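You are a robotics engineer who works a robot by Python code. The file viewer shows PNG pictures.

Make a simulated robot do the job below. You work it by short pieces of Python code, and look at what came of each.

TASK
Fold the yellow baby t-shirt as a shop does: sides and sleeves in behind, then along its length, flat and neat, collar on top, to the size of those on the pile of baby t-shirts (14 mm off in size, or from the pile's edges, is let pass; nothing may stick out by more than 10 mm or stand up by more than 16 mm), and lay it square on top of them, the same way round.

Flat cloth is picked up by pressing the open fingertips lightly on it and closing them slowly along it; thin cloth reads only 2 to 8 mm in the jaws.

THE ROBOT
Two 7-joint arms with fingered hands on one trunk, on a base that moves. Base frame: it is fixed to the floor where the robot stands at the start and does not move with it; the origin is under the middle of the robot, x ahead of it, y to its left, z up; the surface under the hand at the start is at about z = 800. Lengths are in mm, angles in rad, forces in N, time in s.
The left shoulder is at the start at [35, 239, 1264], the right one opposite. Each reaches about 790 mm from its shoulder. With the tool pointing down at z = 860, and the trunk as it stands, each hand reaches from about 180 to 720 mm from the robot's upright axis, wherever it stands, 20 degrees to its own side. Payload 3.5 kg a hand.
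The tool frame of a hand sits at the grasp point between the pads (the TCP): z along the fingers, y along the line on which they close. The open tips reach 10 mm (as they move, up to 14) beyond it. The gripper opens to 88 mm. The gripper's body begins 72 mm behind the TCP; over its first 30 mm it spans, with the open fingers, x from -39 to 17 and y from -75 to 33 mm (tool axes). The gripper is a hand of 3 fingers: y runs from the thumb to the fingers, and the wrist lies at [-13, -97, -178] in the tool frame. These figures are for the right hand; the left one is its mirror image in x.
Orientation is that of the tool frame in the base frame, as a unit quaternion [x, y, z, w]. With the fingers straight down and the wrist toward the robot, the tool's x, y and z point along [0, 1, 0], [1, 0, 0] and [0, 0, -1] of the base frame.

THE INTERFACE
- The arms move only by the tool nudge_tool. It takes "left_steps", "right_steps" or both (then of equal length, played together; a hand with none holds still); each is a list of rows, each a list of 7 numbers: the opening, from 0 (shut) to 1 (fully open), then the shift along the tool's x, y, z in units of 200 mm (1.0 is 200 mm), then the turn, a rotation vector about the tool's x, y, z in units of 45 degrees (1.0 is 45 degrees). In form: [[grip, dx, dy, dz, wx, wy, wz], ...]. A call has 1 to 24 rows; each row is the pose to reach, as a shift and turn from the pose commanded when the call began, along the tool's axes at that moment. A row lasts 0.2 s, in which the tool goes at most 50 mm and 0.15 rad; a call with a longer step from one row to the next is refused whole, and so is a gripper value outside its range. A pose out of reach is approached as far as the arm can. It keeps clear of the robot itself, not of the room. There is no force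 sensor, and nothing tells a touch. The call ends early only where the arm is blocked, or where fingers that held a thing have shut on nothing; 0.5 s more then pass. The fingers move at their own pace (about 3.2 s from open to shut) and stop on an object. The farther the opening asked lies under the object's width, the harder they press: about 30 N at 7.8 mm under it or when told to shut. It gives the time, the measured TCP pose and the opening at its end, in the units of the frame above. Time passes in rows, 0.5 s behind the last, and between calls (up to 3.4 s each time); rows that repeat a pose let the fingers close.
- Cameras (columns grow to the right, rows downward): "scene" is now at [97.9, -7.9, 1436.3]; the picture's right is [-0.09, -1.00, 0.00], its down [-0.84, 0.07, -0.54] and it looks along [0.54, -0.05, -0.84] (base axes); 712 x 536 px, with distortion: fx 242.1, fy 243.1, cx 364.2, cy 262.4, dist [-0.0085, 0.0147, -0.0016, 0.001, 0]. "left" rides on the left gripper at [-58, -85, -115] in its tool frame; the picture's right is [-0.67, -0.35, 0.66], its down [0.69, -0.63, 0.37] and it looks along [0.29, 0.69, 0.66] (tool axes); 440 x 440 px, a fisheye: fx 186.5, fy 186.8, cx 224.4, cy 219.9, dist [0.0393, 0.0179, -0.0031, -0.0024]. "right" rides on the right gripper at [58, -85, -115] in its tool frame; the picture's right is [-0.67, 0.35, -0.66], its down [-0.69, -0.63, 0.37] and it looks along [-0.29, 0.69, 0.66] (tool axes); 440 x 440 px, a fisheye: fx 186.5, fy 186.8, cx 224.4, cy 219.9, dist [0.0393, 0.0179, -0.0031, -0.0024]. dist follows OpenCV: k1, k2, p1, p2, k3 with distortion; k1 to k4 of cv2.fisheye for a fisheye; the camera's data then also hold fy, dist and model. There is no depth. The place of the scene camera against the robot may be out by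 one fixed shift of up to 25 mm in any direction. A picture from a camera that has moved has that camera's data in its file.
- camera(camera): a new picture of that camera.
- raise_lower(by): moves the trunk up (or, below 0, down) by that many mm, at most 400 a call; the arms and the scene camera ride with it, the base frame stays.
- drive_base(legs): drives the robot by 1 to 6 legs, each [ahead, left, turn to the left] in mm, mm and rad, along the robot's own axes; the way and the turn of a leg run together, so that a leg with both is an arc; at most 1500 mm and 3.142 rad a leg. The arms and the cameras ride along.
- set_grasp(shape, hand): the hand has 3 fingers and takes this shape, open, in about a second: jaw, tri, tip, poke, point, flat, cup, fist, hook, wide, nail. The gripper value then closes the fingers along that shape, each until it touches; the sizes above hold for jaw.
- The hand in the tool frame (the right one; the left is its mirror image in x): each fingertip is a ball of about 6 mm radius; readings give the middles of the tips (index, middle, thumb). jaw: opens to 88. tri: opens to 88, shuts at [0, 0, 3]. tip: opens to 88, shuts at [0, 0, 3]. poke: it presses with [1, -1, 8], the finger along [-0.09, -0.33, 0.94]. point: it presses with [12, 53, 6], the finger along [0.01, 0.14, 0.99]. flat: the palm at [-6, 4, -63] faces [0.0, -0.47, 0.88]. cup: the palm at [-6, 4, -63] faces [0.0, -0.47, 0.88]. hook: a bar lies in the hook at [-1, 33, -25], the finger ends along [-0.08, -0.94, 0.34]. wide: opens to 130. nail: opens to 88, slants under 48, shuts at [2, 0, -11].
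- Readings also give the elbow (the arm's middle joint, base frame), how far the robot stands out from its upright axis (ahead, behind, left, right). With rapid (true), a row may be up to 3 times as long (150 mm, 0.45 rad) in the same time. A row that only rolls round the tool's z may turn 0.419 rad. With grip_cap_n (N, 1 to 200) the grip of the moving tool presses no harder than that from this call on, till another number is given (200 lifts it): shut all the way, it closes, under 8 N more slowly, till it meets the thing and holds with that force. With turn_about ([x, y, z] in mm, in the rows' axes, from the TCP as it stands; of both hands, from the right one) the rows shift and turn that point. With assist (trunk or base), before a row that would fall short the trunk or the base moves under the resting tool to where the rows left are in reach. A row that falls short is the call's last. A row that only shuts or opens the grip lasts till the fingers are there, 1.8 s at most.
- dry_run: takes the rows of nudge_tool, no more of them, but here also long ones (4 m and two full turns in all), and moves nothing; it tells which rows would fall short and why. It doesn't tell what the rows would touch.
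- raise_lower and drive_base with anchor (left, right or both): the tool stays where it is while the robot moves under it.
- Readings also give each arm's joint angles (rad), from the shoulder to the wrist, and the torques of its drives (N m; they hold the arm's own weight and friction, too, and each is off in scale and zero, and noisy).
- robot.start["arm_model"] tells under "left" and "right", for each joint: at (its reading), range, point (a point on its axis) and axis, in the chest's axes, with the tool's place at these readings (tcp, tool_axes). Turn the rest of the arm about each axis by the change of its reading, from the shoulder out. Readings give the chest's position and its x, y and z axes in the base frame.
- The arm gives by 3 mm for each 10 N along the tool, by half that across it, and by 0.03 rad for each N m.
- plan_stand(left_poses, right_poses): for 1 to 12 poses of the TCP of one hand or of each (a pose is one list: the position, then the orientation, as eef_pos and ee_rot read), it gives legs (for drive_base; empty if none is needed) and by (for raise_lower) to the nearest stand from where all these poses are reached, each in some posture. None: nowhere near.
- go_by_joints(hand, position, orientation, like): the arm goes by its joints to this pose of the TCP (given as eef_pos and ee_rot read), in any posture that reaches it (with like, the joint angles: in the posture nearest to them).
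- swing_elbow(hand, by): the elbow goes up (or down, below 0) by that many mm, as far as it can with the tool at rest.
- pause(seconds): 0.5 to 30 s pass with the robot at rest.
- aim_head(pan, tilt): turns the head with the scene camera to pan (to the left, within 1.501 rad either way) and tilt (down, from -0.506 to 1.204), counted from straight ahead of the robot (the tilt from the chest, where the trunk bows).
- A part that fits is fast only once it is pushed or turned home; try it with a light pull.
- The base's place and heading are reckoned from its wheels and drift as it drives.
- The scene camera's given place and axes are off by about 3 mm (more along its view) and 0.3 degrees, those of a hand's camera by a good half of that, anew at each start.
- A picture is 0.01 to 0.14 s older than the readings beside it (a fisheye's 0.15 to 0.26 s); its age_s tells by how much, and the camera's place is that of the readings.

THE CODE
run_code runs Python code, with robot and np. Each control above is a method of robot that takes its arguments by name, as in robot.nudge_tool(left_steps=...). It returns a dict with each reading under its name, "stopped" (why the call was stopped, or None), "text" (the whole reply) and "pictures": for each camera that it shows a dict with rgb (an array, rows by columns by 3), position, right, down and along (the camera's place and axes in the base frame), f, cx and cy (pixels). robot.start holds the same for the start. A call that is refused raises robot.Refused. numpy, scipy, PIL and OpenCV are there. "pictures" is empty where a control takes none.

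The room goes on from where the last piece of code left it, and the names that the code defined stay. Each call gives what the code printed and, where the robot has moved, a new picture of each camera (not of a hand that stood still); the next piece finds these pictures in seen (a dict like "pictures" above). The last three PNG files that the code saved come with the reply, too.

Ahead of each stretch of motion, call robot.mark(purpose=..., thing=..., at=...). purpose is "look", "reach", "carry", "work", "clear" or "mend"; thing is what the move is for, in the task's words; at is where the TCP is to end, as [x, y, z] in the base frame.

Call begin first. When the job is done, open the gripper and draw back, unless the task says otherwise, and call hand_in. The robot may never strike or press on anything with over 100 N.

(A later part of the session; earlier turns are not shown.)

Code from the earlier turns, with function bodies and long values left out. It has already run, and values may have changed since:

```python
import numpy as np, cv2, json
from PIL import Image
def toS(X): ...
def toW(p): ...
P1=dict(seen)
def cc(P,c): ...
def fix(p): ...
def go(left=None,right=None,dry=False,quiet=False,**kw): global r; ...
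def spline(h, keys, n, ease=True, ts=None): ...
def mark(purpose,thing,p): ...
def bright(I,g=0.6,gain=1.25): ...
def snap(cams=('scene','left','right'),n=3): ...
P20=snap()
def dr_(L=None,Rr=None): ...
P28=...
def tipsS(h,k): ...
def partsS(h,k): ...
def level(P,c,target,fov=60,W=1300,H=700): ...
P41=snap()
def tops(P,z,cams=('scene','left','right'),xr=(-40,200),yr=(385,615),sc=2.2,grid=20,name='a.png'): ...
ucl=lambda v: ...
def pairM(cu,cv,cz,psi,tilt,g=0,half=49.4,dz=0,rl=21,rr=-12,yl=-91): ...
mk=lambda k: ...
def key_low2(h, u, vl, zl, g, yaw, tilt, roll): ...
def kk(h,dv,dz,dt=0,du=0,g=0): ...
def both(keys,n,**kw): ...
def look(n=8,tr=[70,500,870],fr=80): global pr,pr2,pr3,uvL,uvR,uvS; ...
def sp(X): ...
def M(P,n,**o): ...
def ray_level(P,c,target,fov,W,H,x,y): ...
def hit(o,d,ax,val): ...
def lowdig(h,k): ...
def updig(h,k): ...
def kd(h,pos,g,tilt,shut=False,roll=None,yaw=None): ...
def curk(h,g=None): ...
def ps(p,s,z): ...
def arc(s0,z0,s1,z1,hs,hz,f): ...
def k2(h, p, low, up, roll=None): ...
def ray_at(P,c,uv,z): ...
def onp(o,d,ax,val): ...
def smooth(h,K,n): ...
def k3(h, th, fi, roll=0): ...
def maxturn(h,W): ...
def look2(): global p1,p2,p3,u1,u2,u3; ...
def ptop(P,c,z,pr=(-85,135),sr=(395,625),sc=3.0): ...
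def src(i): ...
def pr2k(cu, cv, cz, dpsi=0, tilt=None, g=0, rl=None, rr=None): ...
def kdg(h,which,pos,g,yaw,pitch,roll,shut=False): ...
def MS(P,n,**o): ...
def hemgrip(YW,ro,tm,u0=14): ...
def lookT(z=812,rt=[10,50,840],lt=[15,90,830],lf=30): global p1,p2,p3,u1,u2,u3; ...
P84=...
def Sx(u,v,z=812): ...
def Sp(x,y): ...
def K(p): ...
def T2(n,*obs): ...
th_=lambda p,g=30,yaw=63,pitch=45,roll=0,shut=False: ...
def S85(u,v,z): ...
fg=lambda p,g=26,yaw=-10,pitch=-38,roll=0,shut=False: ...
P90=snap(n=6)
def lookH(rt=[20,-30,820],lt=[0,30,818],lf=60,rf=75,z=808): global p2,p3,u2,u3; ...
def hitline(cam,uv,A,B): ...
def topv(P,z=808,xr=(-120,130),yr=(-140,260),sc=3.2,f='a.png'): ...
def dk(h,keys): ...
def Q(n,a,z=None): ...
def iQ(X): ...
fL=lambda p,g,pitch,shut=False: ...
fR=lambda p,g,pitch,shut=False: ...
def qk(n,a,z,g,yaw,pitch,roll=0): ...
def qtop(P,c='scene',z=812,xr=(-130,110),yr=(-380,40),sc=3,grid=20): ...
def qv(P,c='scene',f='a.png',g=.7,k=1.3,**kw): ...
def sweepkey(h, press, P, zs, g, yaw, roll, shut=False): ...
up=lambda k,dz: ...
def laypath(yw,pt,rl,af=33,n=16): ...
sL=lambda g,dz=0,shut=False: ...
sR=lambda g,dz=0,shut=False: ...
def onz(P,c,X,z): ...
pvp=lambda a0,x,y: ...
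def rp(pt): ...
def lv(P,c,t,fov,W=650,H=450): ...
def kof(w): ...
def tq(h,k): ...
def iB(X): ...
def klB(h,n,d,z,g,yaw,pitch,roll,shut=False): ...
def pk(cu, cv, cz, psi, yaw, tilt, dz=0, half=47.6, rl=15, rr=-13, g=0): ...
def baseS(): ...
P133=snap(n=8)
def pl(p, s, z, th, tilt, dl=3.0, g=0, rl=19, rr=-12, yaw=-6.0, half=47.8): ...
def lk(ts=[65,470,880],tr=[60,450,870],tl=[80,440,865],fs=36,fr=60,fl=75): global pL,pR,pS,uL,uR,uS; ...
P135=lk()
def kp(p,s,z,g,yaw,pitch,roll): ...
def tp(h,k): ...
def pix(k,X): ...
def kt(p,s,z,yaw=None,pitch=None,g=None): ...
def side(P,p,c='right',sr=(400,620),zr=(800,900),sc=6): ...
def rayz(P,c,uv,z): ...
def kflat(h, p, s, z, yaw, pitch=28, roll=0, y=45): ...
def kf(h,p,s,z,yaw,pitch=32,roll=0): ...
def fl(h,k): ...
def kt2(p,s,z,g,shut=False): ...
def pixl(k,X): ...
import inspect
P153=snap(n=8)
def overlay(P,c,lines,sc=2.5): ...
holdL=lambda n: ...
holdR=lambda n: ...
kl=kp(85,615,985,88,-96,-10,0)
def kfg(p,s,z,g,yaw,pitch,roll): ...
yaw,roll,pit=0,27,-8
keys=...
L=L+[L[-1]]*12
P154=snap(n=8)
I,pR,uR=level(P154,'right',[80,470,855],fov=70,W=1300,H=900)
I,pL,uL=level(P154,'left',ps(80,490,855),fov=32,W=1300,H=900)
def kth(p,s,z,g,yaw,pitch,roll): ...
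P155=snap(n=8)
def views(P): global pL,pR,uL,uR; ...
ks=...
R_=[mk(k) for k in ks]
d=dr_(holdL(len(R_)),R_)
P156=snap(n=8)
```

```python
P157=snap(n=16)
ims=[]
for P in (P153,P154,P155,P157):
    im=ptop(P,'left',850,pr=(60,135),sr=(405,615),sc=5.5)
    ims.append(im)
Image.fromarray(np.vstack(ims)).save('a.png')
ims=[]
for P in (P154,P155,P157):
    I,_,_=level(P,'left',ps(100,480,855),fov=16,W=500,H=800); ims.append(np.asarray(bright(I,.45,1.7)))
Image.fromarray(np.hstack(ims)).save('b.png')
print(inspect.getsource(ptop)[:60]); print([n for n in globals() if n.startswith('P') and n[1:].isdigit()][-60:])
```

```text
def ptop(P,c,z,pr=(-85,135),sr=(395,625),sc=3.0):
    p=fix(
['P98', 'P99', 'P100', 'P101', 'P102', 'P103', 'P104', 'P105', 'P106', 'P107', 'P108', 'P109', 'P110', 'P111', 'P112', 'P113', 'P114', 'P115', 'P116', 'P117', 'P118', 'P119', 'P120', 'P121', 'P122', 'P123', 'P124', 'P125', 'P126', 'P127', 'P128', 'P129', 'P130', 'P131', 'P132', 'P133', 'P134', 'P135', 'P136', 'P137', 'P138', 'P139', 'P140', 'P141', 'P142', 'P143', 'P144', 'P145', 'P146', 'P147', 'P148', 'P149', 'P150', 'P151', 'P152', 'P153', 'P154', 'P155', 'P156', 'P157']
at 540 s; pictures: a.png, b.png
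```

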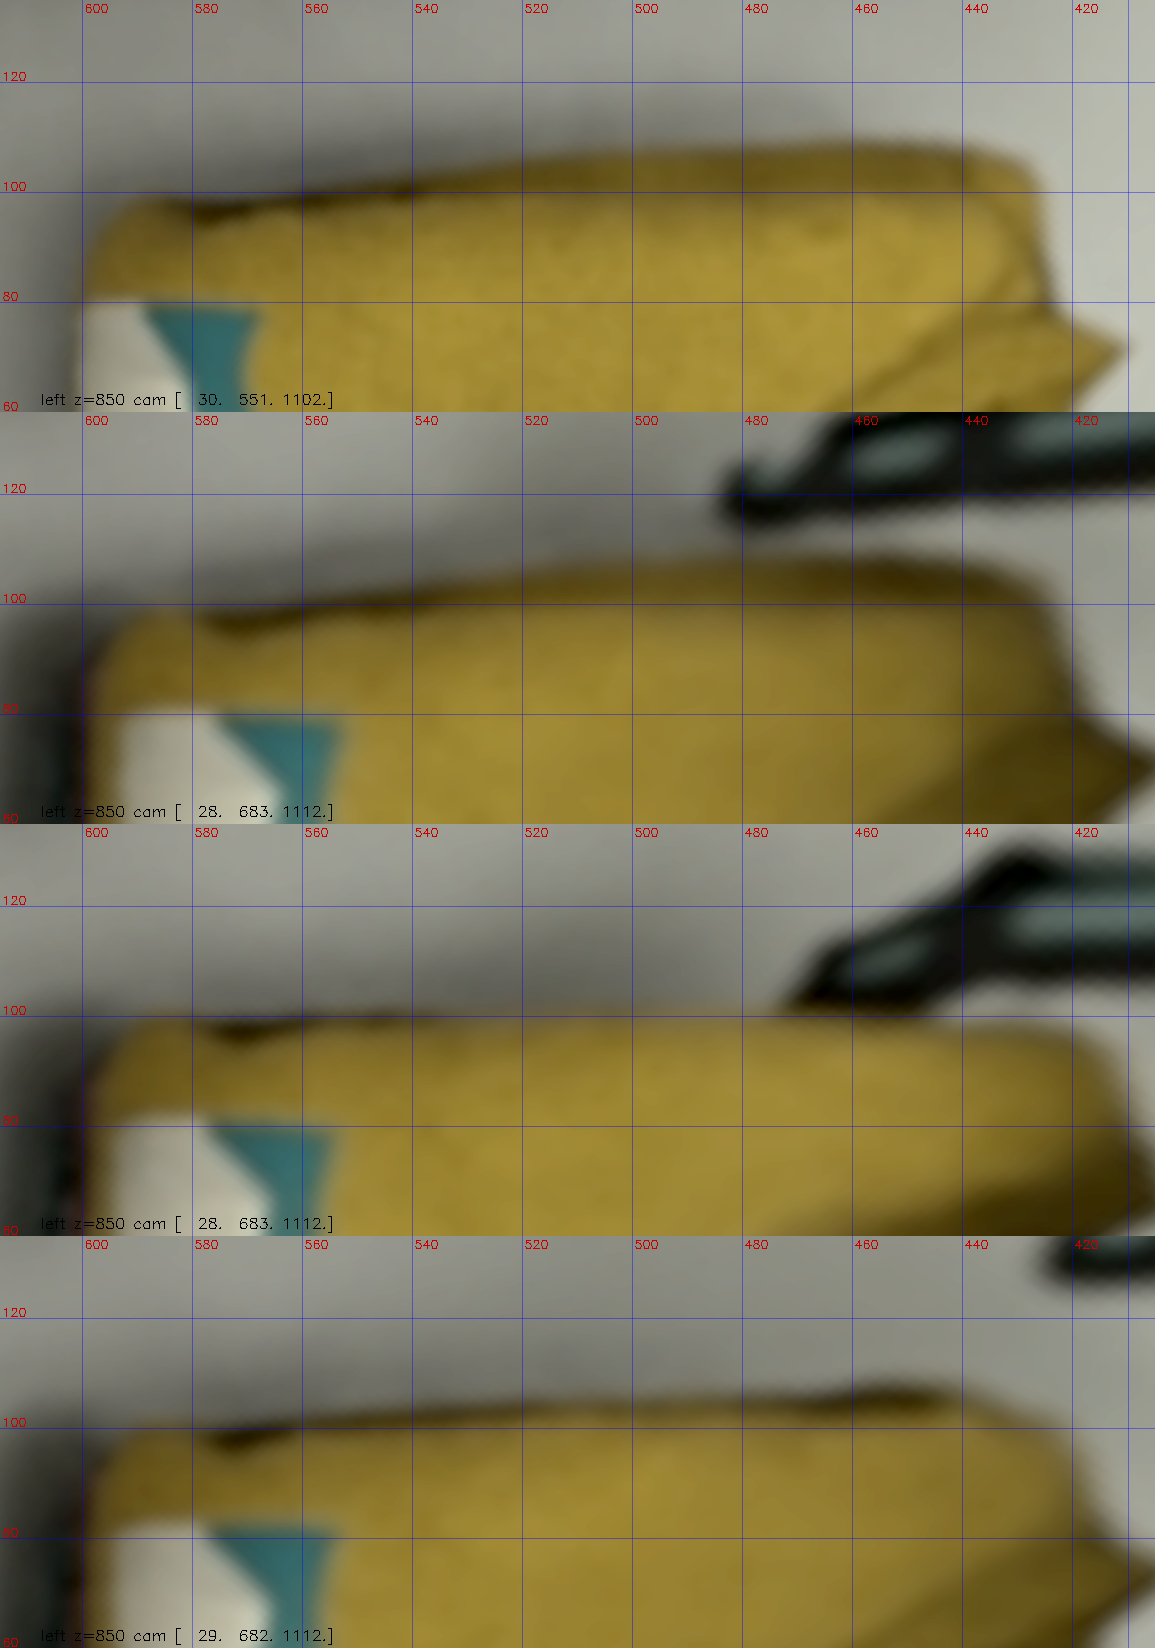

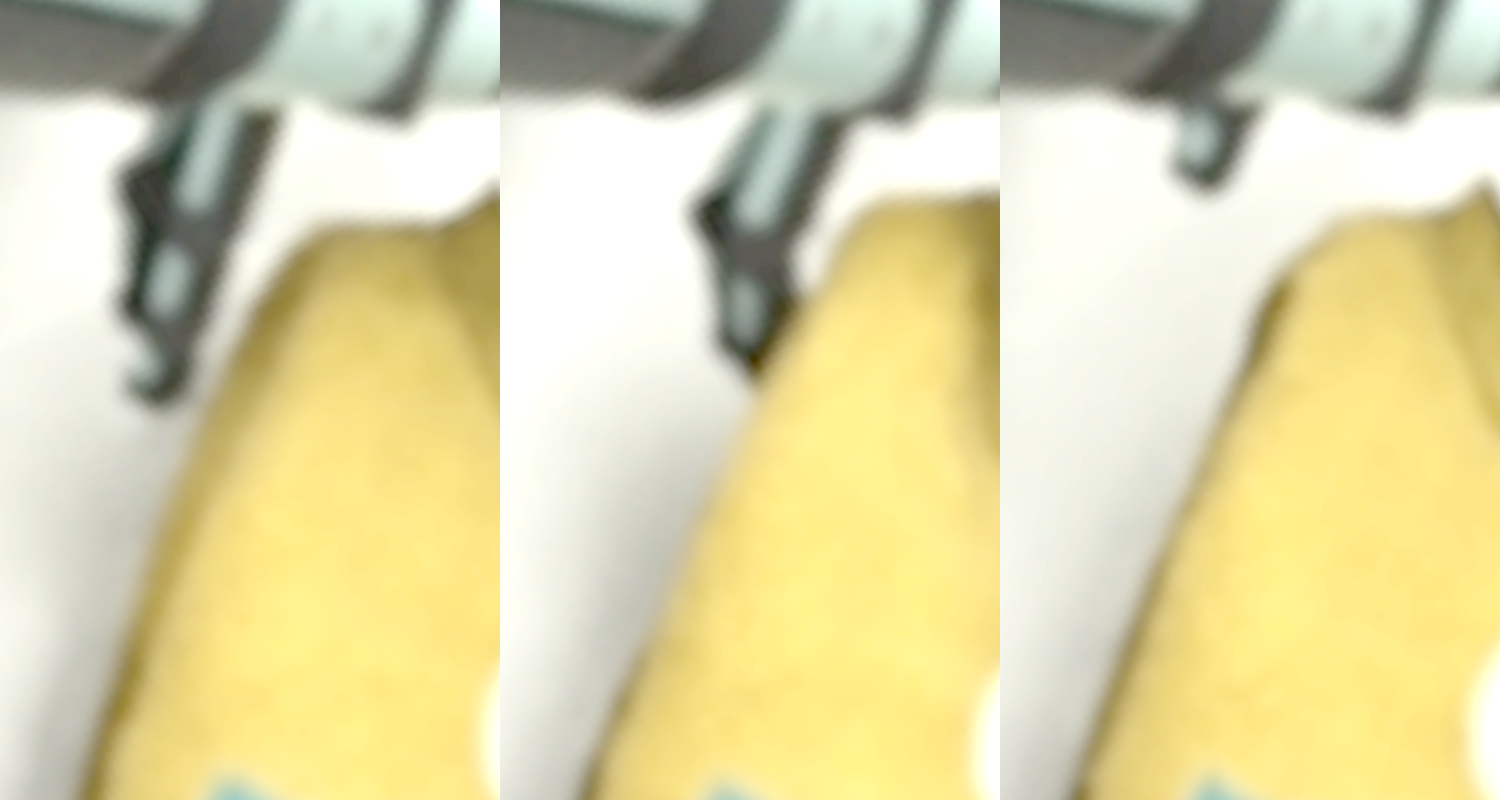

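```python
yw=-4
down=[kth(19,456,893,88,0,-4,27),kth(21,459,879,88,-2,-5,27),kth(22,460,867,88,-3,-5,27),kth(22,460,859,88,yw,-5,27),kth(22,460,856,88,yw,-4.5,27)]
push=[kth(22-9*f,460,856,88-22*f,yw,-4.5+4*f,27) for f in (.17,.34,.52,.7,.86,1,1)]
for k in down+push: print(tp('right',k))
R_=[mk(k) for k in down+push]
print(maxturn('right',R_),dr_(holdL(len(R_)),R_)[:300])
```

```text
[[118.0, 472.0, 887.0], [119.0, 459.0, 881.0], [19.0, 456.0, 893.0]]
[[121.0, 472.0, 871.0], [121.0, 459.0, 865.0], [21.0, 459.0, 879.0]]
[[122.0, 471.0, 859.0], [122.0, 458.0, 853.0], [22.0, 460.0, 867.0]]
[[122.0, 469.0, 851.0], [122.0, 456.0, 845.0], [22.0, 460.0, 859.0]]
[[122.0, 469.0, 849.0], [122.0, 456.0, 843.0], [22.0, 460.0, 856.0]]
[[117.0, 469.0, 850.0], [117.0, 456.0, 845.0], [20.0, 460.0, 856.0]]
[[112.0, 469.0, 852.0], [112.0, 456.0, 846.0], [19.0, 460.0, 856.0]]
[[106.0, 469.0, 853.0], [106.0, 456.0, 847.0], [17.0, 460.0, 856.0]]
[[101.0, 468.0, 854.0], [101.0, 456.0, 849.0], [16.0, 460.0, 856.0]]
[[96.0, 468.0, 855.0], [96.0, 456.0, 850.0], [14.0, 460.0, 856.0]]
[[91.0, 468.0, 856.0], [92.0, 455.0, 850.0], [13.0, 460.0, 856.0]]
[[91.0, 468.0, 856.0], [92.0, 455.0, 850.0], [13.0, 460.0, 856.0]]
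0.04936411278353288 every row is in reach
at 540 s; pictures: scene
```

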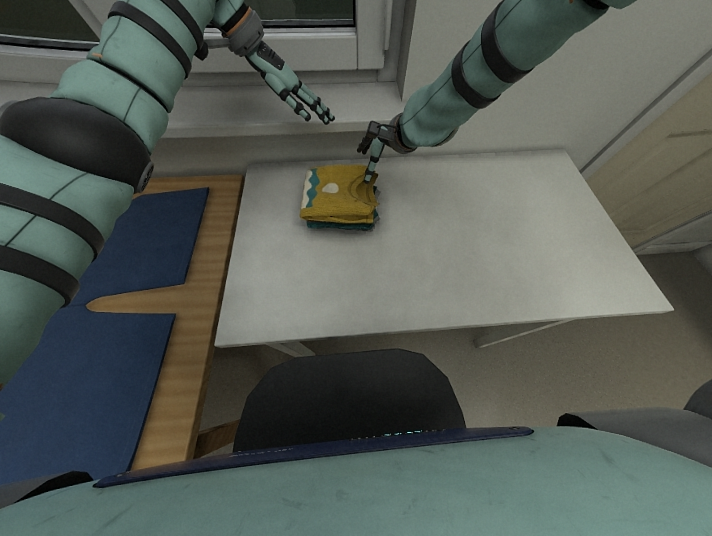

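```python
down=[kth(17,456,893,88,0,-4,27),kth(20,459,879,88,-2,-5,27),kth(21,460,867,88,-3,-5,27),kth(21,460,859,88,yw,-5,27),kth(21,460,856,88,yw,-4.5,27)]
push=[kth(21-9*f,460,856,88-22*f,yw,-4.5+4*f,27) for f in (.17,.34,.52,.7,.86,1)]
R_=[mk(k) for k in down+push]
assert dr_(holdL(len(R_)),R_).startswith('every row')
mark('work','far edge of the yellow t-shirt',push[-1][:3])
go(right=R_)
P158=snap(n=8)
views(P158)
```

```text
["right joints allow a turn about the tool's z of: [0.0, -0.698]"]
t 542.7 stopped None chest z 1146.9
left S [150.4 602.8 984.6] cmd [150.9 602.2 985. ] ypr [-96.   -9.9   0. ] open 80.5 q [1.47, 0.38, -0.44, 0.71, 1.98, -2.12, -0.46]
    tips [[133.0, 522.0, 991.8], [149.8, 510.9, 985.8], [110.8, 553.3, 1016.5]] tool [[-8.9, 79.7, -21.3], [9.0, 89.9, -17.0], [-34.2, 47.1, -40.7]] tq [15.89, 5.01, 4.3, 4.31, 0.42, 0.23, -0.01]
right S [101.6 450.2 856.8] cmd [101.5 452.1 857.9] ypr [-2.9 -0.7 28.1] open 62.0 q [2.09, 0.5, -2.57, 1.67, 2.86, 0.44, 0.26]
    tips [[136.9, 454.8, 855.0], [141.7, 442.2, 848.1], [72.0, 454.3, 854.8]] tool [[5.0, 35.1, 4.2], [-9.1, 40.6, 4.4], [1.2, -29.7, 3.3]] tq [15.16, 4.49, 1.49, -2.49, -0.13, 0.19, 0.0]
at 543 s; pictures: scene, right, a.png, b.png, c.png
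```

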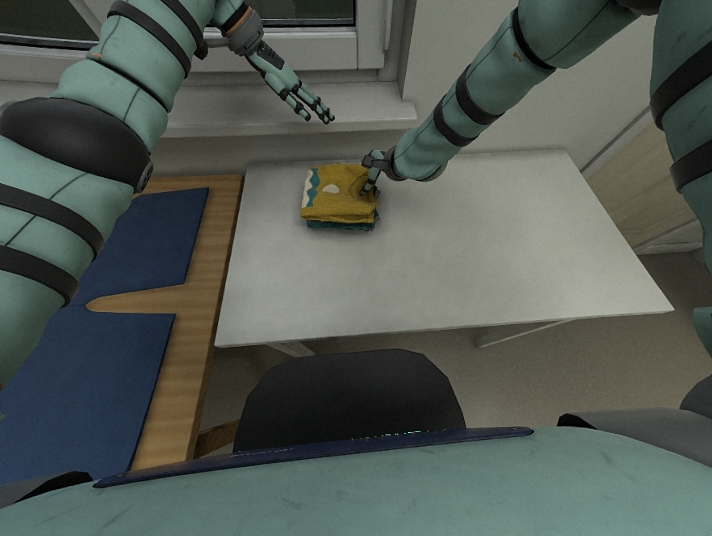

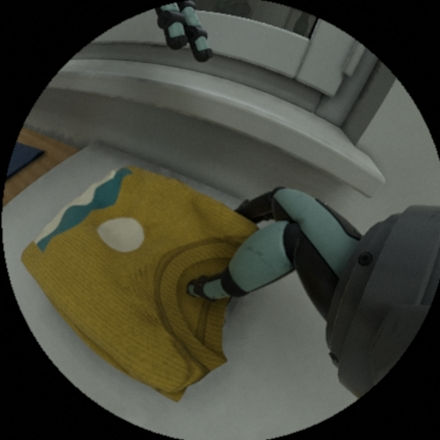

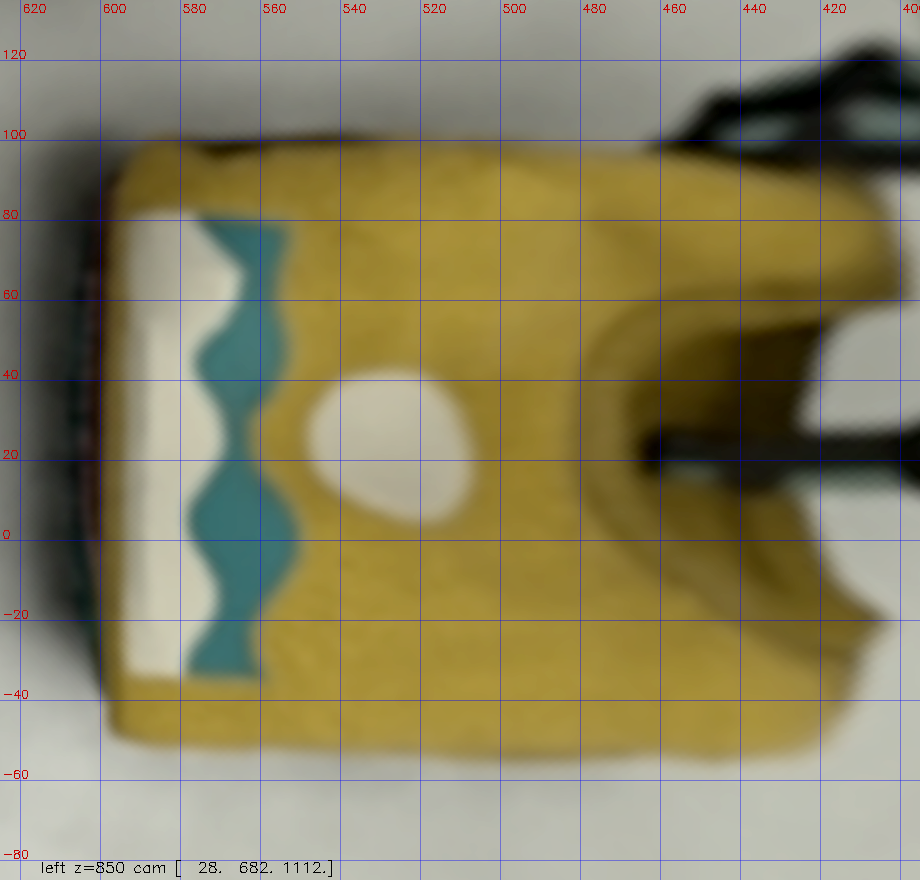

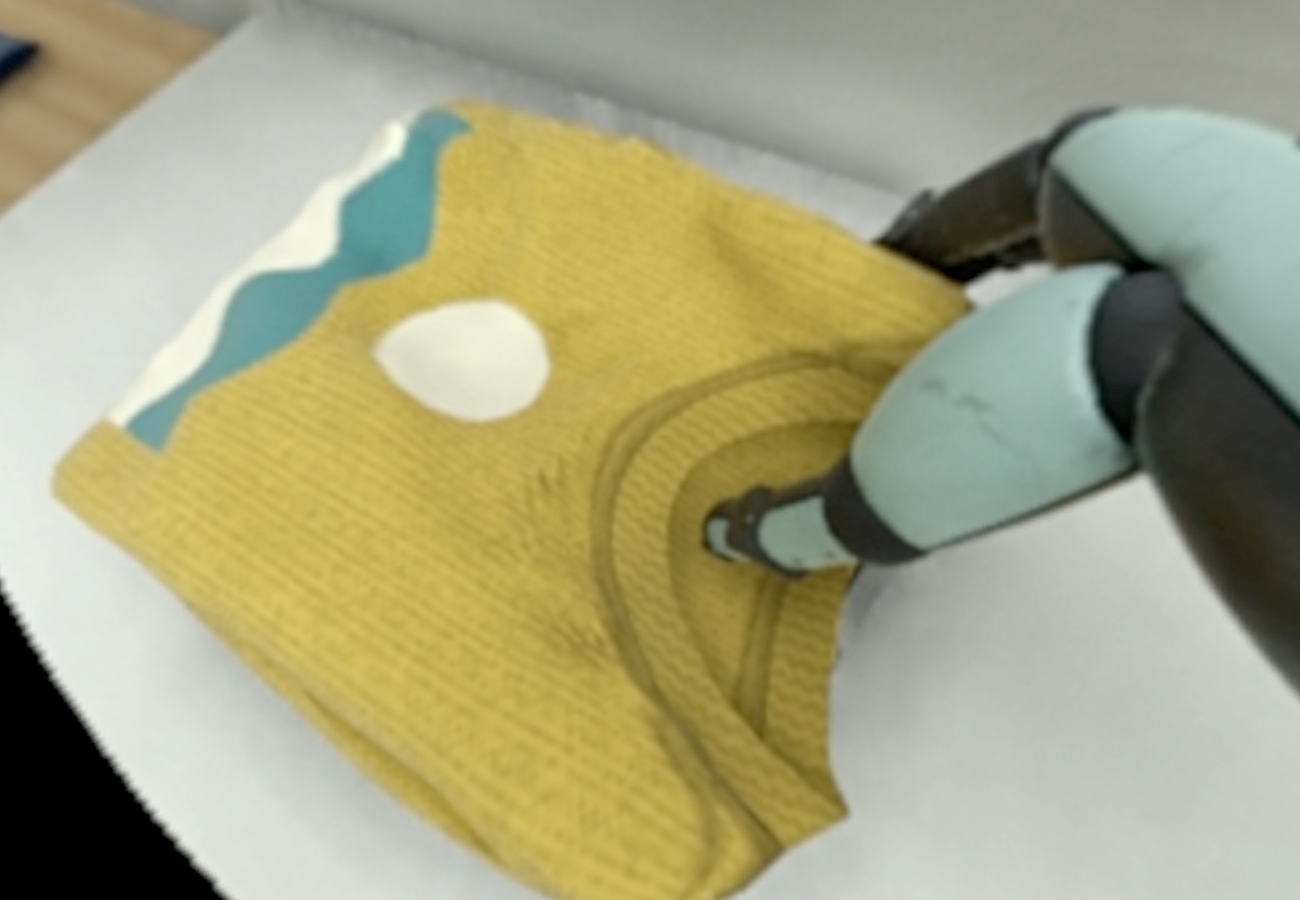

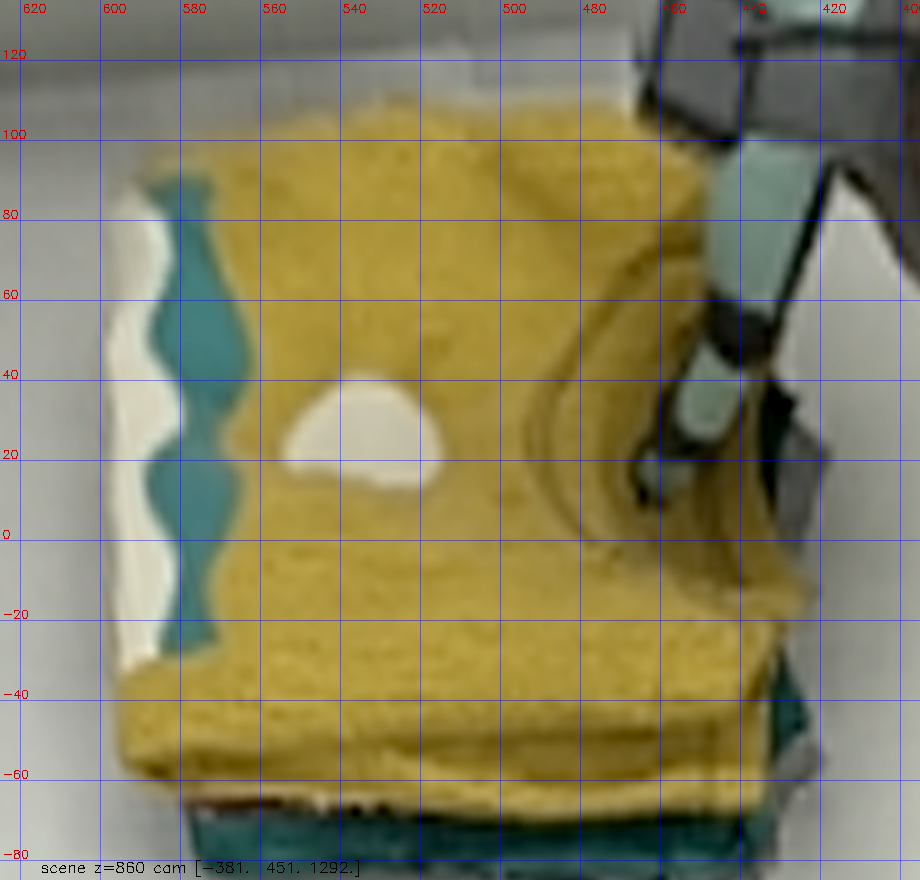

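```python
ks=[kth(13,460,856,72,yw,-1.5,27),kth(15,460,856,78,yw,-2.5,27),kth(16.5,460,856,84,yw,-3.5,27),kth(18,460,858,88,yw,-4,27),kth(18,459,866,88,yw,-4,27),kth(18,457,879,88,-2,-4,27),kth(16,452,893,88,0,-3,27),kth(11,444,905,88,2,-2,27)]
R_=[mk(k) for k in ks]
d=dr_(holdL(len(R_)),R_); print(d[:200]); assert d.startswith('every row')
mark('clear','yellow t-shirt',ks[-1][:3])
go(right=R_)
P159=snap(n=12)
views(P159)
```

```text
every row is in reach
["right joints allow a turn about the tool's z of: [0.0, -0.524]"]
t 545.0 stopped None chest z 1148.6
left S [150.8 602.8 984.3] cmd [150.9 602.2 985. ] ypr [-96.   -9.9   0. ] open 80.5 q [1.47, 0.37, -0.44, 0.7, 1.97, -2.12, -0.46]
    tips [[133.3, 522.0, 991.5], [150.1, 510.9, 985.5], [111.1, 553.2, 1016.2]] tool [[-8.9, 79.7, -21.3], [9.0, 89.9, -17.0], [-34.2, 47.1, -40.7]] tq [16.21, 5.6, 3.97, 4.54, 0.45, 0.19, 0.02]
right S [109.4 440.8 905.6] cmd [109.9 440.9 905.4] ypr [ 2.  -2.2 26.7] open 81.2 q [2.18, 0.59, -2.56, 1.66, 2.73, 0.23, 0.41]
    tips [[157.1, 448.2, 903.0], [159.6, 435.6, 897.2], [59.0, 439.4, 906.3]] tool [[4.8, 48.0, 3.2], [-9.1, 50.2, 2.6], [-0.2, -50.4, 1.3]] tq [14.89, 4.3, 1.63, -2.88, -0.08, 0.19, 0.0]
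at 546 s; pictures: scene, right, a.png, b.png, c.png
```

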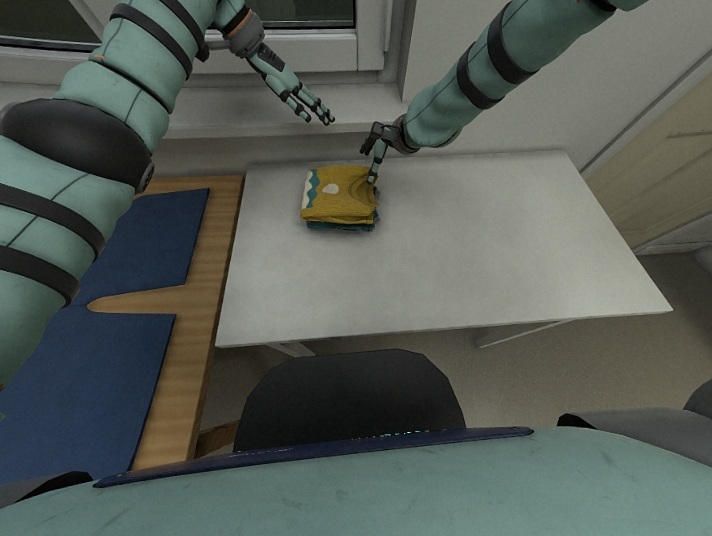

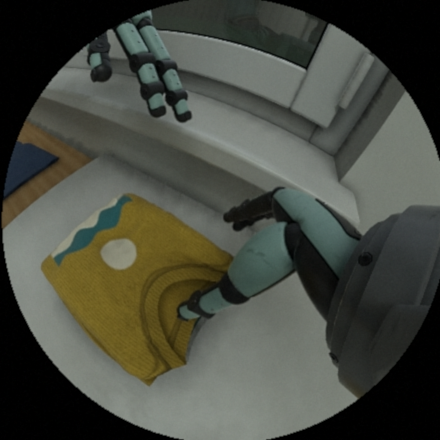

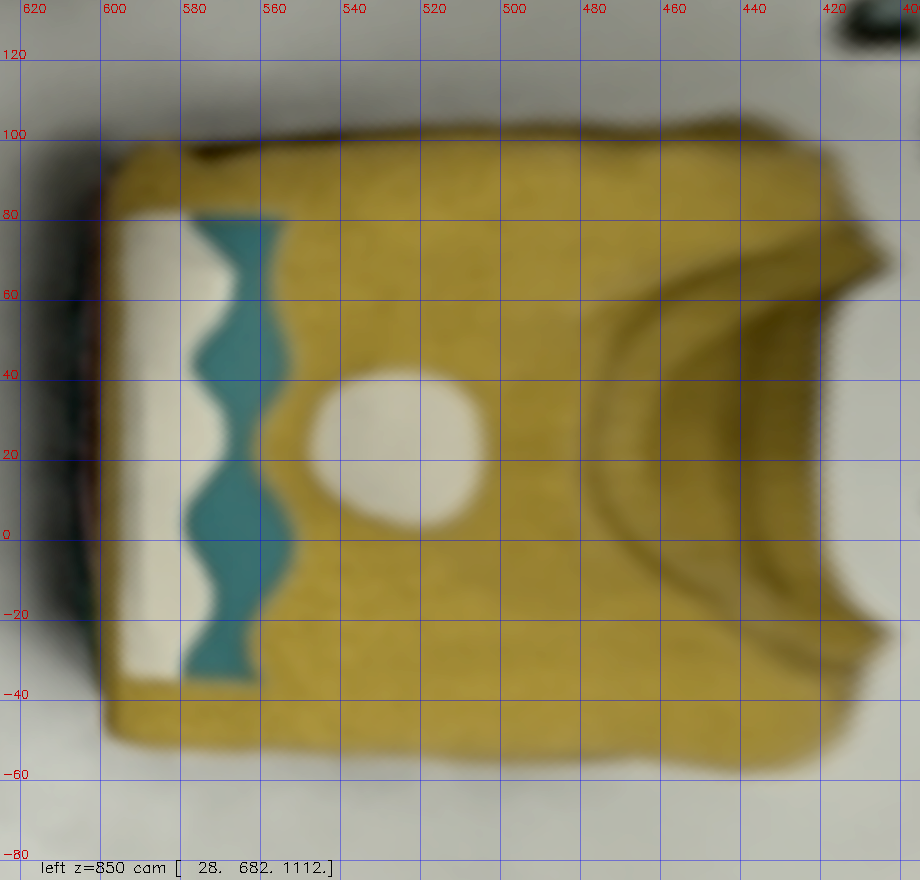

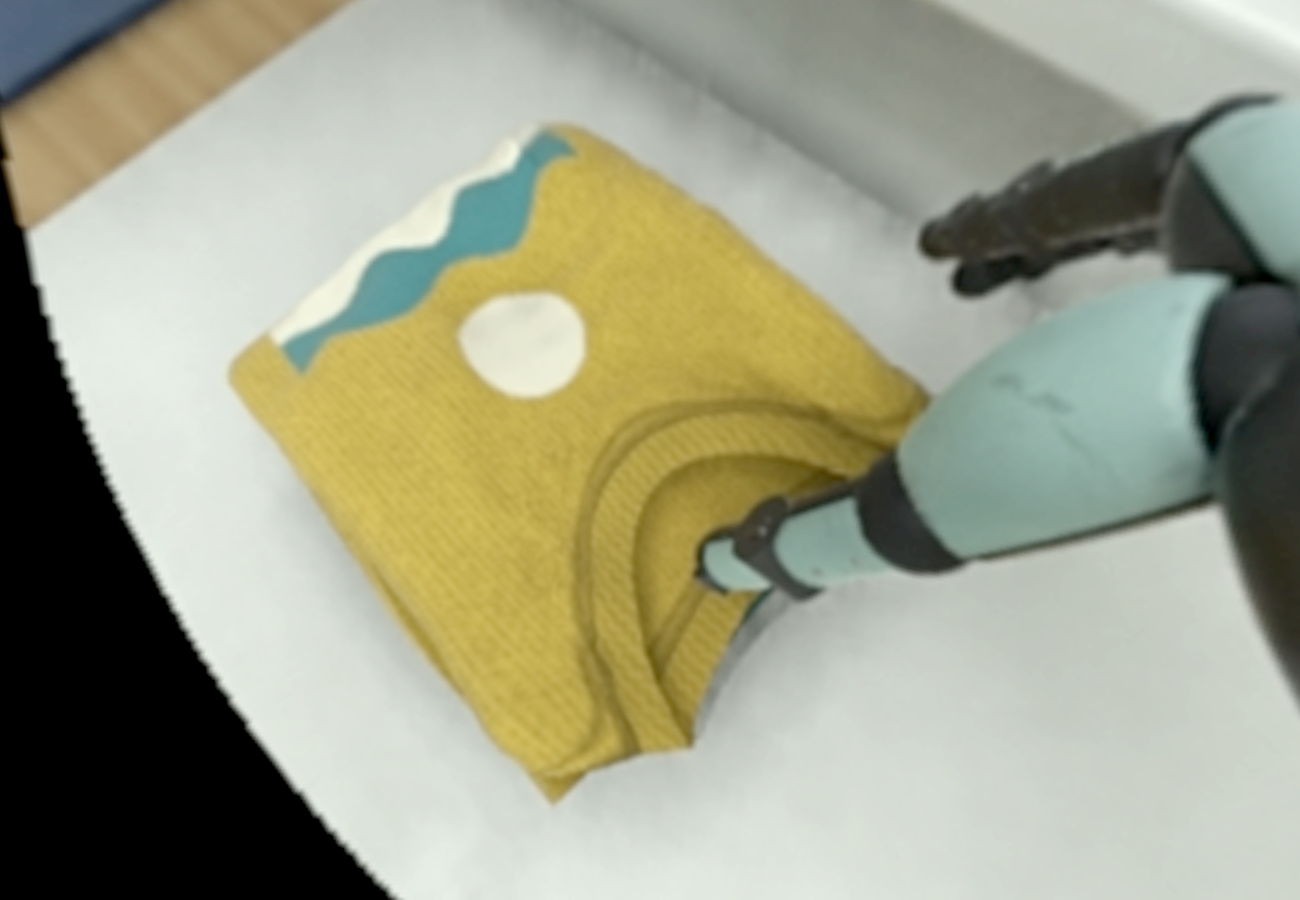

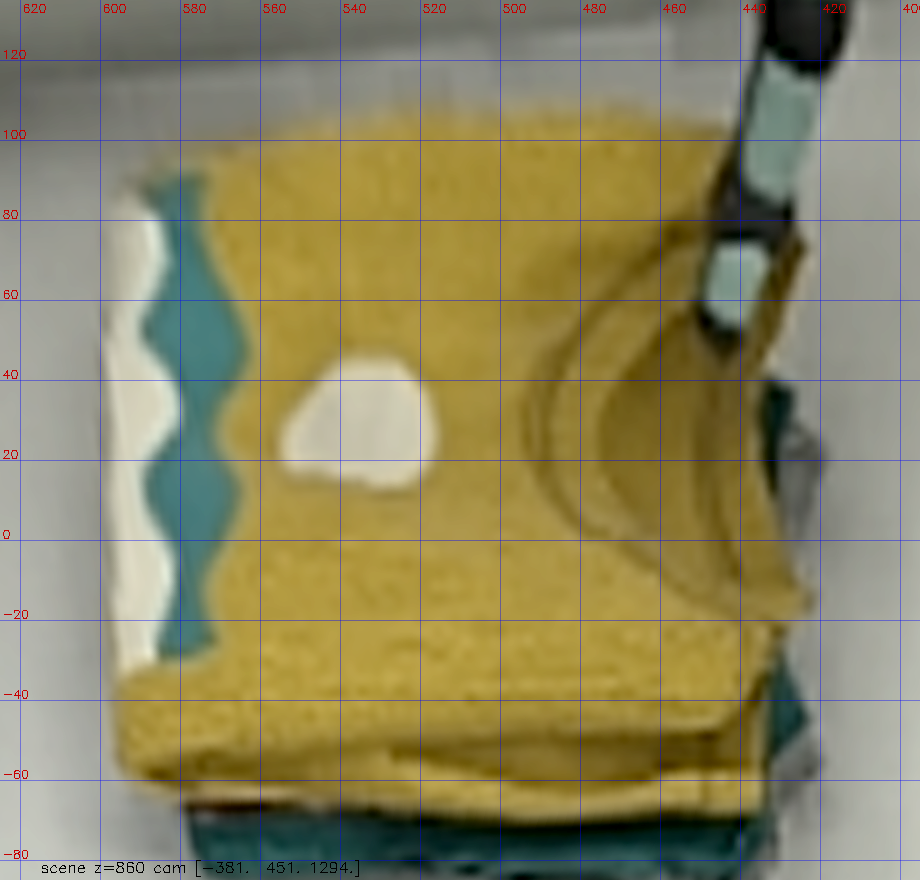

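```python
names=[n for n in globals() if n.startswith('P') and n[1:].isdigit() and isinstance(globals()[n],dict)]
names.sort(key=lambda n:int(n[1:]))
ctr=ps(20,510,845)
for n in names:
    P=globals()[n]; out=[]
    for c in ('left','right'):
        if c in P:
            try:
                p=fix(cc(P,c)); X=toS(p['position']); d=toW(ctr)-np.array(p['position']); dist=np.linalg.norm(d)
                ang=np.degrees(np.arccos(d@np.array(p['along'])/dist))
                if dist<420 and ang<62: out.append('%s %s d%.0f a%.0f'%(c,sp(X).round().astype(int).tolist(),dist,ang))
            except Exception as e: out.append(c+' err')
    if out: print(n,out)
```

```text
P1 ['left [-160, 421, 1114] d335 a17']
P2 ['left [-108, 299, 1112] d364 a22']
P3 ['left [-108, 299, 1112] d364 a22']
P6 ['left [-39, 187, 970] d351 a50']
P7 ['left [-132, 176, 897] d370 a42']
P8 ['left [-151, 174, 843] d377 a40']
P12 ['left [-163, 166, 898] d393 a40']
P17 ['left [-90, 174, 982] d379 a45']
P18 ['left [-7, 184, 1027] d374 a49']
P19 ['left [-7, 185, 1027] d374 a49']
P20 ['left [3, 184, 1002] d362 a52']
P21 ['left [-164, 164, 853] d392 a39']
P28 ['left [31, 185, 991] d356 a49']
P29 ['left [-27, 205, 1032] d361 a41']
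P33 ['right [-164, 246, 986] d352 a38']
P34 ['right [-179, 245, 1003] d368 a15']
P35 ['right [-179, 245, 1003] d368 a15']
P41 ['right [-109, 360, 1156] d368 a5']
P42 ['right [-109, 360, 1156] d369 a5']
P43 ['left [-14, 601, 960] d151 a55', 'right [-102, 479, 1085] d271 a2']
P44 ['left [-14, 692, 867] d187 a24', 'right [-102, 576, 998] d206 a27']
P45 ['left [-14, 669, 927] d182 a37', 'right [-102, 552, 1057] d248 a16']
P46 ['left [-14, 699, 872] d194 a27', 'right [-101, 589, 1008] d218 a27']
P47 ['left [-14, 716, 901] d216 a25', 'right [-101, 581, 1010] d217 a35']
P48 ['left [-17, 709, 877] d205 a26', 'right [-106, 586, 1007] d219 a31']
P49 ['left [-17, 681, 900] d183 a35', 'right [-107, 572, 1042] d243 a19']
P50 ['right [-107, 510, 1107] d291 a4']
P51 ['left [-17, 663, 926] d178 a48', 'right [-107, 571, 1078] d272 a11']
P52 ['left [-17, 688, 920] d196 a40', 'right [-106, 581, 1062] d261 a19']
P53 ['left [-17, 706, 874] d201 a26', 'right [-106, 588, 1008] d220 a30']
P54 ['left [-17, 719, 901] d220 a24', 'right [-107, 578, 1010] d219 a34']
P55 ['left [-1, 601, 951] d142 a22', 'right [-112, 426, 966] d198 a22']
P56 ['left [-1, 601, 1014] d193 a31', 'right [-113, 426, 1029] d242 a23']
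P57 ['left [-15, 709, 876] d205 a26', 'right [-106, 587, 1006] d218 a31']
P58 ['right [-104, 451, 1125] d312 a7']
P59 ['right [-101, 403, 1112] d312 a20']
P60 ['left [-13, 632, 924] d149 a55', 'right [-103, 552, 1081] d270 a3']
P61 ['left [-14, 658, 915] d167 a47', 'right [-103, 572, 1070] d263 a10']
P62 ['left [-14, 660, 912] d168 a46', 'right [-103, 563, 1073] d264 a9']
P63 ['left [-10, 703, 902] d203 a24', 'right [-104, 554, 1004] d207 a31']
P64 ['left [-9, 683, 935] d198 a20', 'right [-105, 507, 981] d185 a36']
P65 ['left [-9, 693, 935] d206 a20', 'right [-104, 513, 976] d180 a39']
P66 ['left [-14, 698, 886] d196 a23', 'right [-105, 560, 997] d203 a32']
P67 ['left [-15, 692, 874] d187 a25', 'right [-105, 568, 1003] d209 a28']
P68 ['left [-19, 707, 876] d203 a24', 'right [-112, 588, 1006] d222 a31']
P69 ['left [-21, 712, 917] d219 a22', 'right [-111, 559, 1007] d214 a38']
P70 ['left [22, 570, 928] d102 a45', 'right [-161, 500, 966] d218 a9']
P71 ['left [17, 575, 953] d126 a34', 'right [-148, 502, 956] d201 a14']
P72 ['left [21, 572, 935] d109 a43', 'right [-116, 512, 988] d197 a3']
P73 ['left [22, 579, 999] d169 a35', 'right [-121, 515, 1027] d230 a11']
P74 ['left [-18, 715, 886] d213 a23', 'right [-104, 578, 1002] d211 a35']
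P75 ['left [-18, 700, 876] d196 a24', 'right [-104, 576, 1004] d213 a30']
P76 ['right [-137, 238, 1098] d403 a7']
P77 ['right [-138, 235, 1099] d407 a6']
P79 ['right [-157, 182, 1009] d407 a18']
P80 ['left [-175, 426, 1074] d312 a21', 'right [-101, 257, 947] d298 a38']
P81 ['left [-175, 425, 1074] d313 a21', 'right [-95, 212, 1000] d355 a28']
P82 ['left [-174, 424, 1075] d313 a21']
P83 ['left [-174, 424, 1074] d313 a21']
P84 ['left [-174, 424, 1075] d313 a21']
P85 ['left [-174, 424, 1075] d313 a21']
P90 ['left [16, 150, 982] d385 a53']
P91 ['left [-22, 153, 976] d383 a52']
P92 ['left [-87, 154, 955] d388 a51']
P117 ['right [-145, 166, 973] d402 a52']
P118 ['right [-142, 179, 964] d388 a43']
P121 ['right [-142, 142, 962] d418 a38']
P123 ['right [-133, 180, 966] d383 a46']
P124 ['right [-136, 180, 962] d384 a42']
P125 ['right [-131, 180, 954] d379 a35']
P126 ['right [-131, 180, 954] d379 a35']
P133 ['right [-106, 403, 1163] d359 a5']
P134 ['right [-106, 403, 1163] d359 a5']
P135 ['right [-107, 399, 1128] d330 a5']
P136 ['left [-22, 653, 934] d174 a37', 'right [-111, 528, 1056] d249 a13']
P137 ['left [-22, 699, 879] d197 a23', 'right [-109, 579, 1008] d219 a27']
P138 ['left [-22, 714, 900] d215 a21', 'right [-109, 572, 1011] d219 a33']
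P139 ['left [-6, 591, 1017] d192 a28', 'right [-59, 277, 918] d256 a25']
P140 ['left [-6, 593, 965] d148 a20', 'right [-183, 422, 892] d226 a16']
P141 ['left [-6, 593, 965] d148 a20', 'right [-216, 398, 920] d271 a20']
P142 ['left [-18, 651, 1015] d224 a17', 'right [-215, 399, 920] d271 a20']
P143 ['left [-18, 650, 1015] d224 a17', 'right [-216, 399, 920] d271 a20']
P144 ['left [-18, 645, 887] d146 a14', 'right [-92, 378, 895] d180 a23']
P145 ['left [-17, 645, 860] d141 a17', 'right [-92, 378, 865] d175 a24']
P146 ['left [-120, 524, 909] d155 a24', 'right [-184, 256, 914] d333 a7']
P147 ['left [-120, 524, 909] d155 a24', 'right [-95, 310, 908] d239 a11']
P148 ['left [-120, 524, 862] d142 a24', 'right [-225, 439, 913] d264 a27']
P149 ['left [-120, 524, 862] d142 a24', 'right [-186, 443, 874] d218 a21']
P150 ['left [-119, 523, 908] d154 a23', 'right [-199, 442, 874] d231 a20']
P151 ['left [-119, 523, 908] d153 a23', 'right [-223, 351, 923] d301 a19']
P152 ['left [-119, 523, 908] d153 a23', 'right [-223, 351, 923] d301 a19']
P153 ['left [30, 551, 1102] d260 a33', 'right [-223, 350, 923] d301 a19']
P154 ['left [28, 683, 1112] d318 a19', 'right [5, 461, 1001] d164 a31']
P155 ['left [28, 683, 1112] d318 a19', 'right [-10, 459, 995] d161 a28']
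P156 ['left [29, 682, 1112] d318 a19', 'right [-17, 444, 1040] d209 a31']
P157 ['left [29, 682, 1112] d318 a19', 'right [-17, 444, 1040] d209 a31']
P158 ['left [28, 682, 1112] d318 a19', 'right [-30, 451, 990] d164 a28']
P159 ['left [28, 682, 1112] d318 a19', 'right [-18, 439, 1040] d212 a31']
at 546 s; pictures: none, as the robot has not moved
```

```python
a=np.hstack([ptop(P1,'left',845,sc=3),ptop(P41,'right',845,sc=3)])
b=np.hstack([ptop(P133,'right',845,sc=3),ptop(P135,'right',845,sc=3)])
Image.fromarray(np.vstack([a,b])).save('a.png')
a=np.hstack([ptop(P20,'left',845,sc=3),ptop(P28,'left',845,sc=3)])
b=np.hstack([ptop(P90,'left',845,sc=3),ptop(P84,'left',845,sc=3)])
Image.fromarray(np.vstack([a,b])).save('b.png')
```

```text
at 546 s; pictures: a.png, b.png
```

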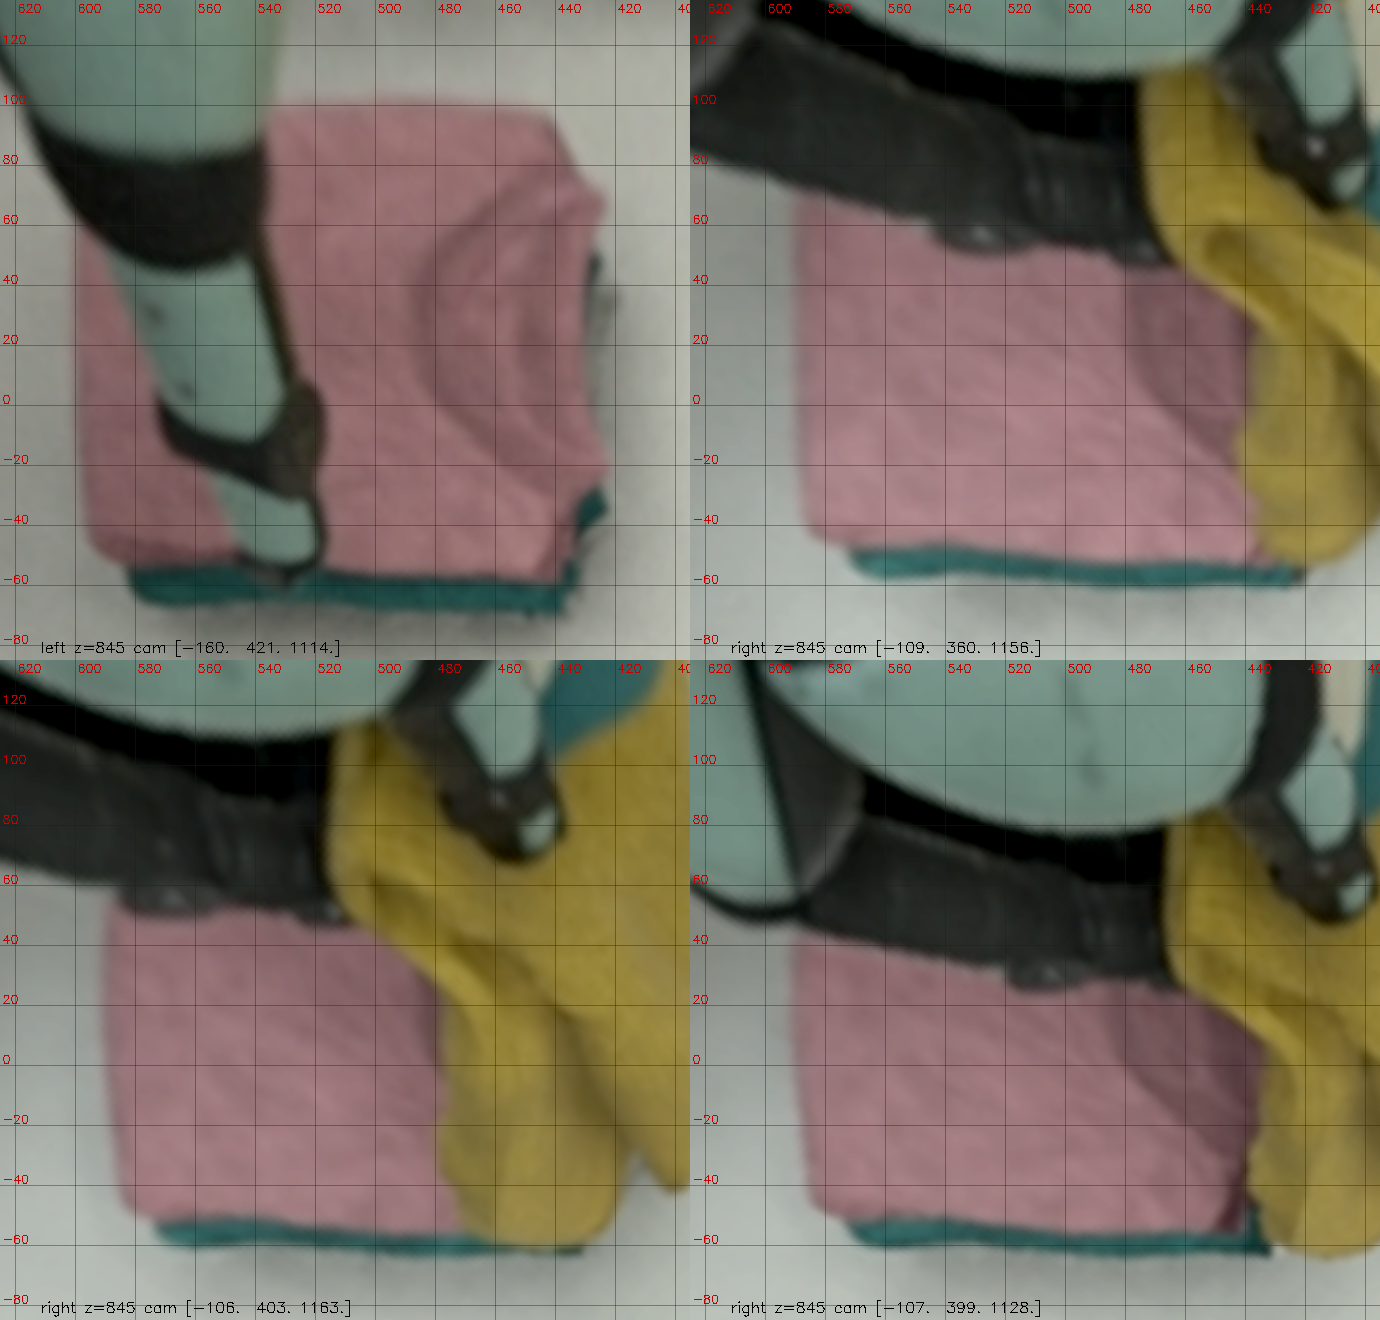

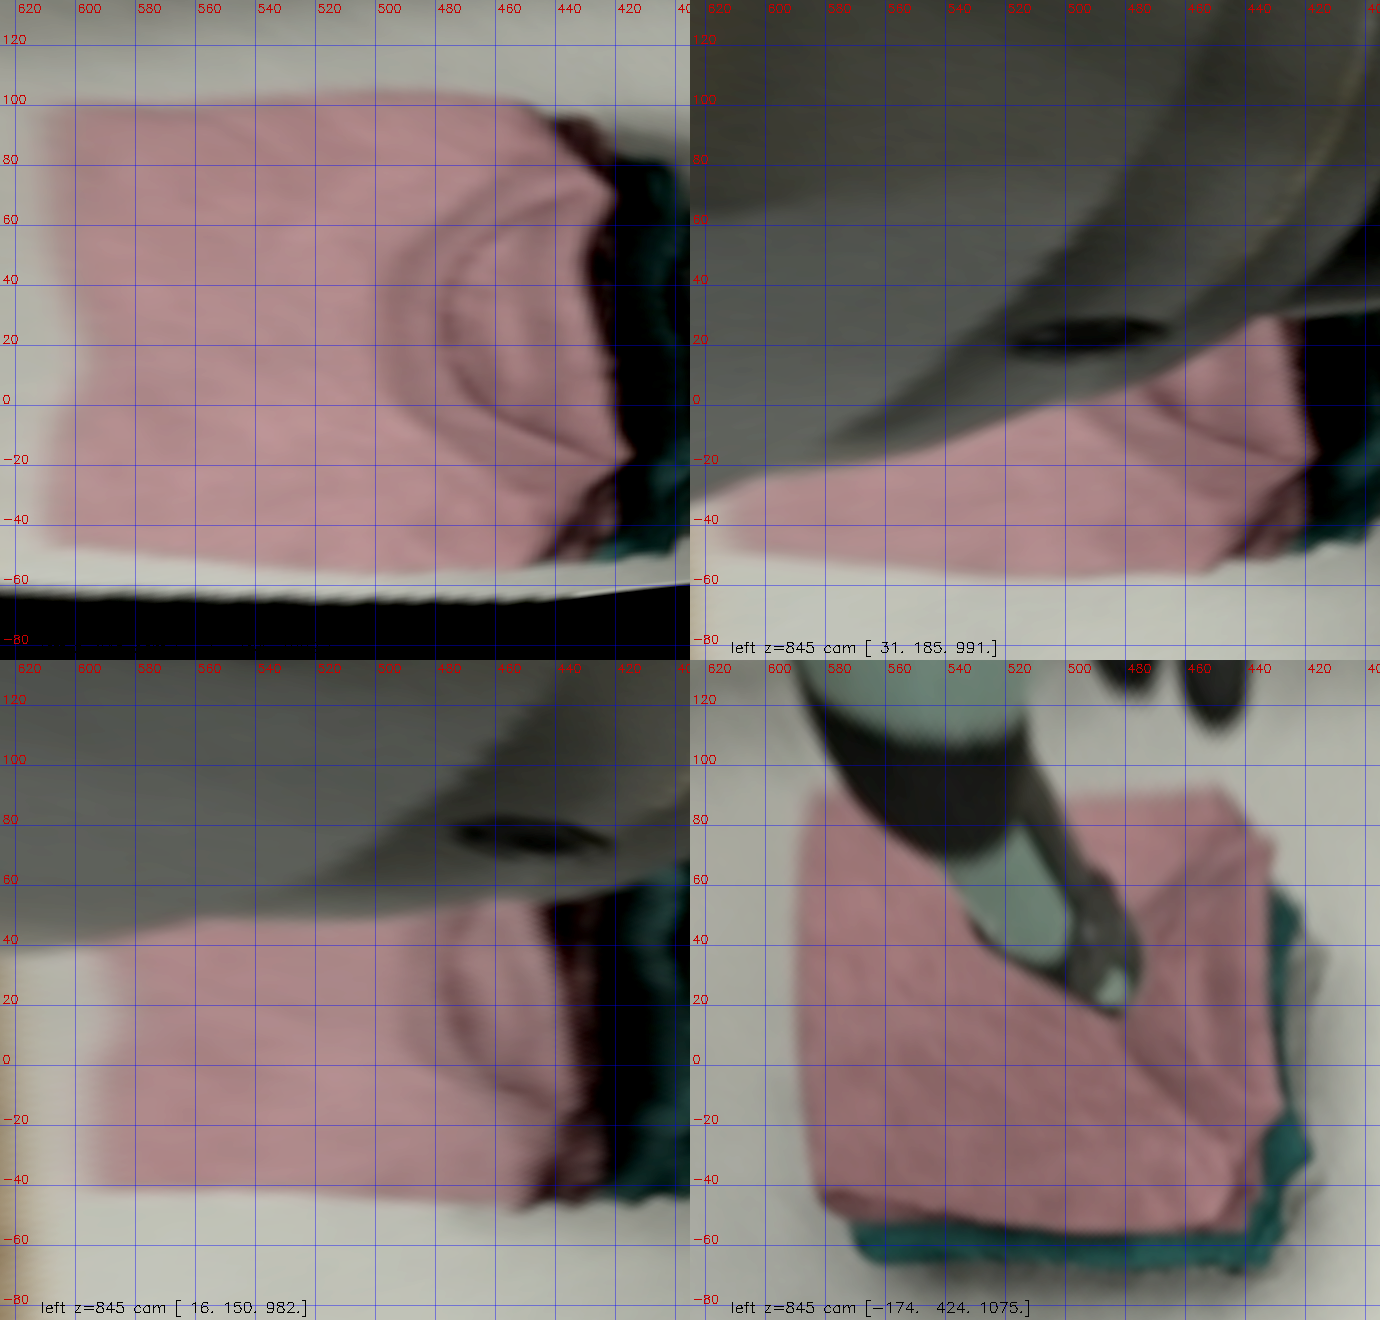

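```python
P160=snap(n=20)
ims=[ptop(P160,'left',850,pr=(55,125),sr=(400,560),sc=7),ptop(P160,'right',850,pr=(55,125),sr=(400,560),sc=7)]
Image.fromarray(np.vstack(ims)).save('a.png')
Image.fromarray(ptop(P160,'right',866,sc=4)).save('b.png')
Image.fromarray(ptop(P160,'left',866,sc=4)).save('c.png')
```

```text
at 550 s; pictures: a.png, b.png, c.png
```

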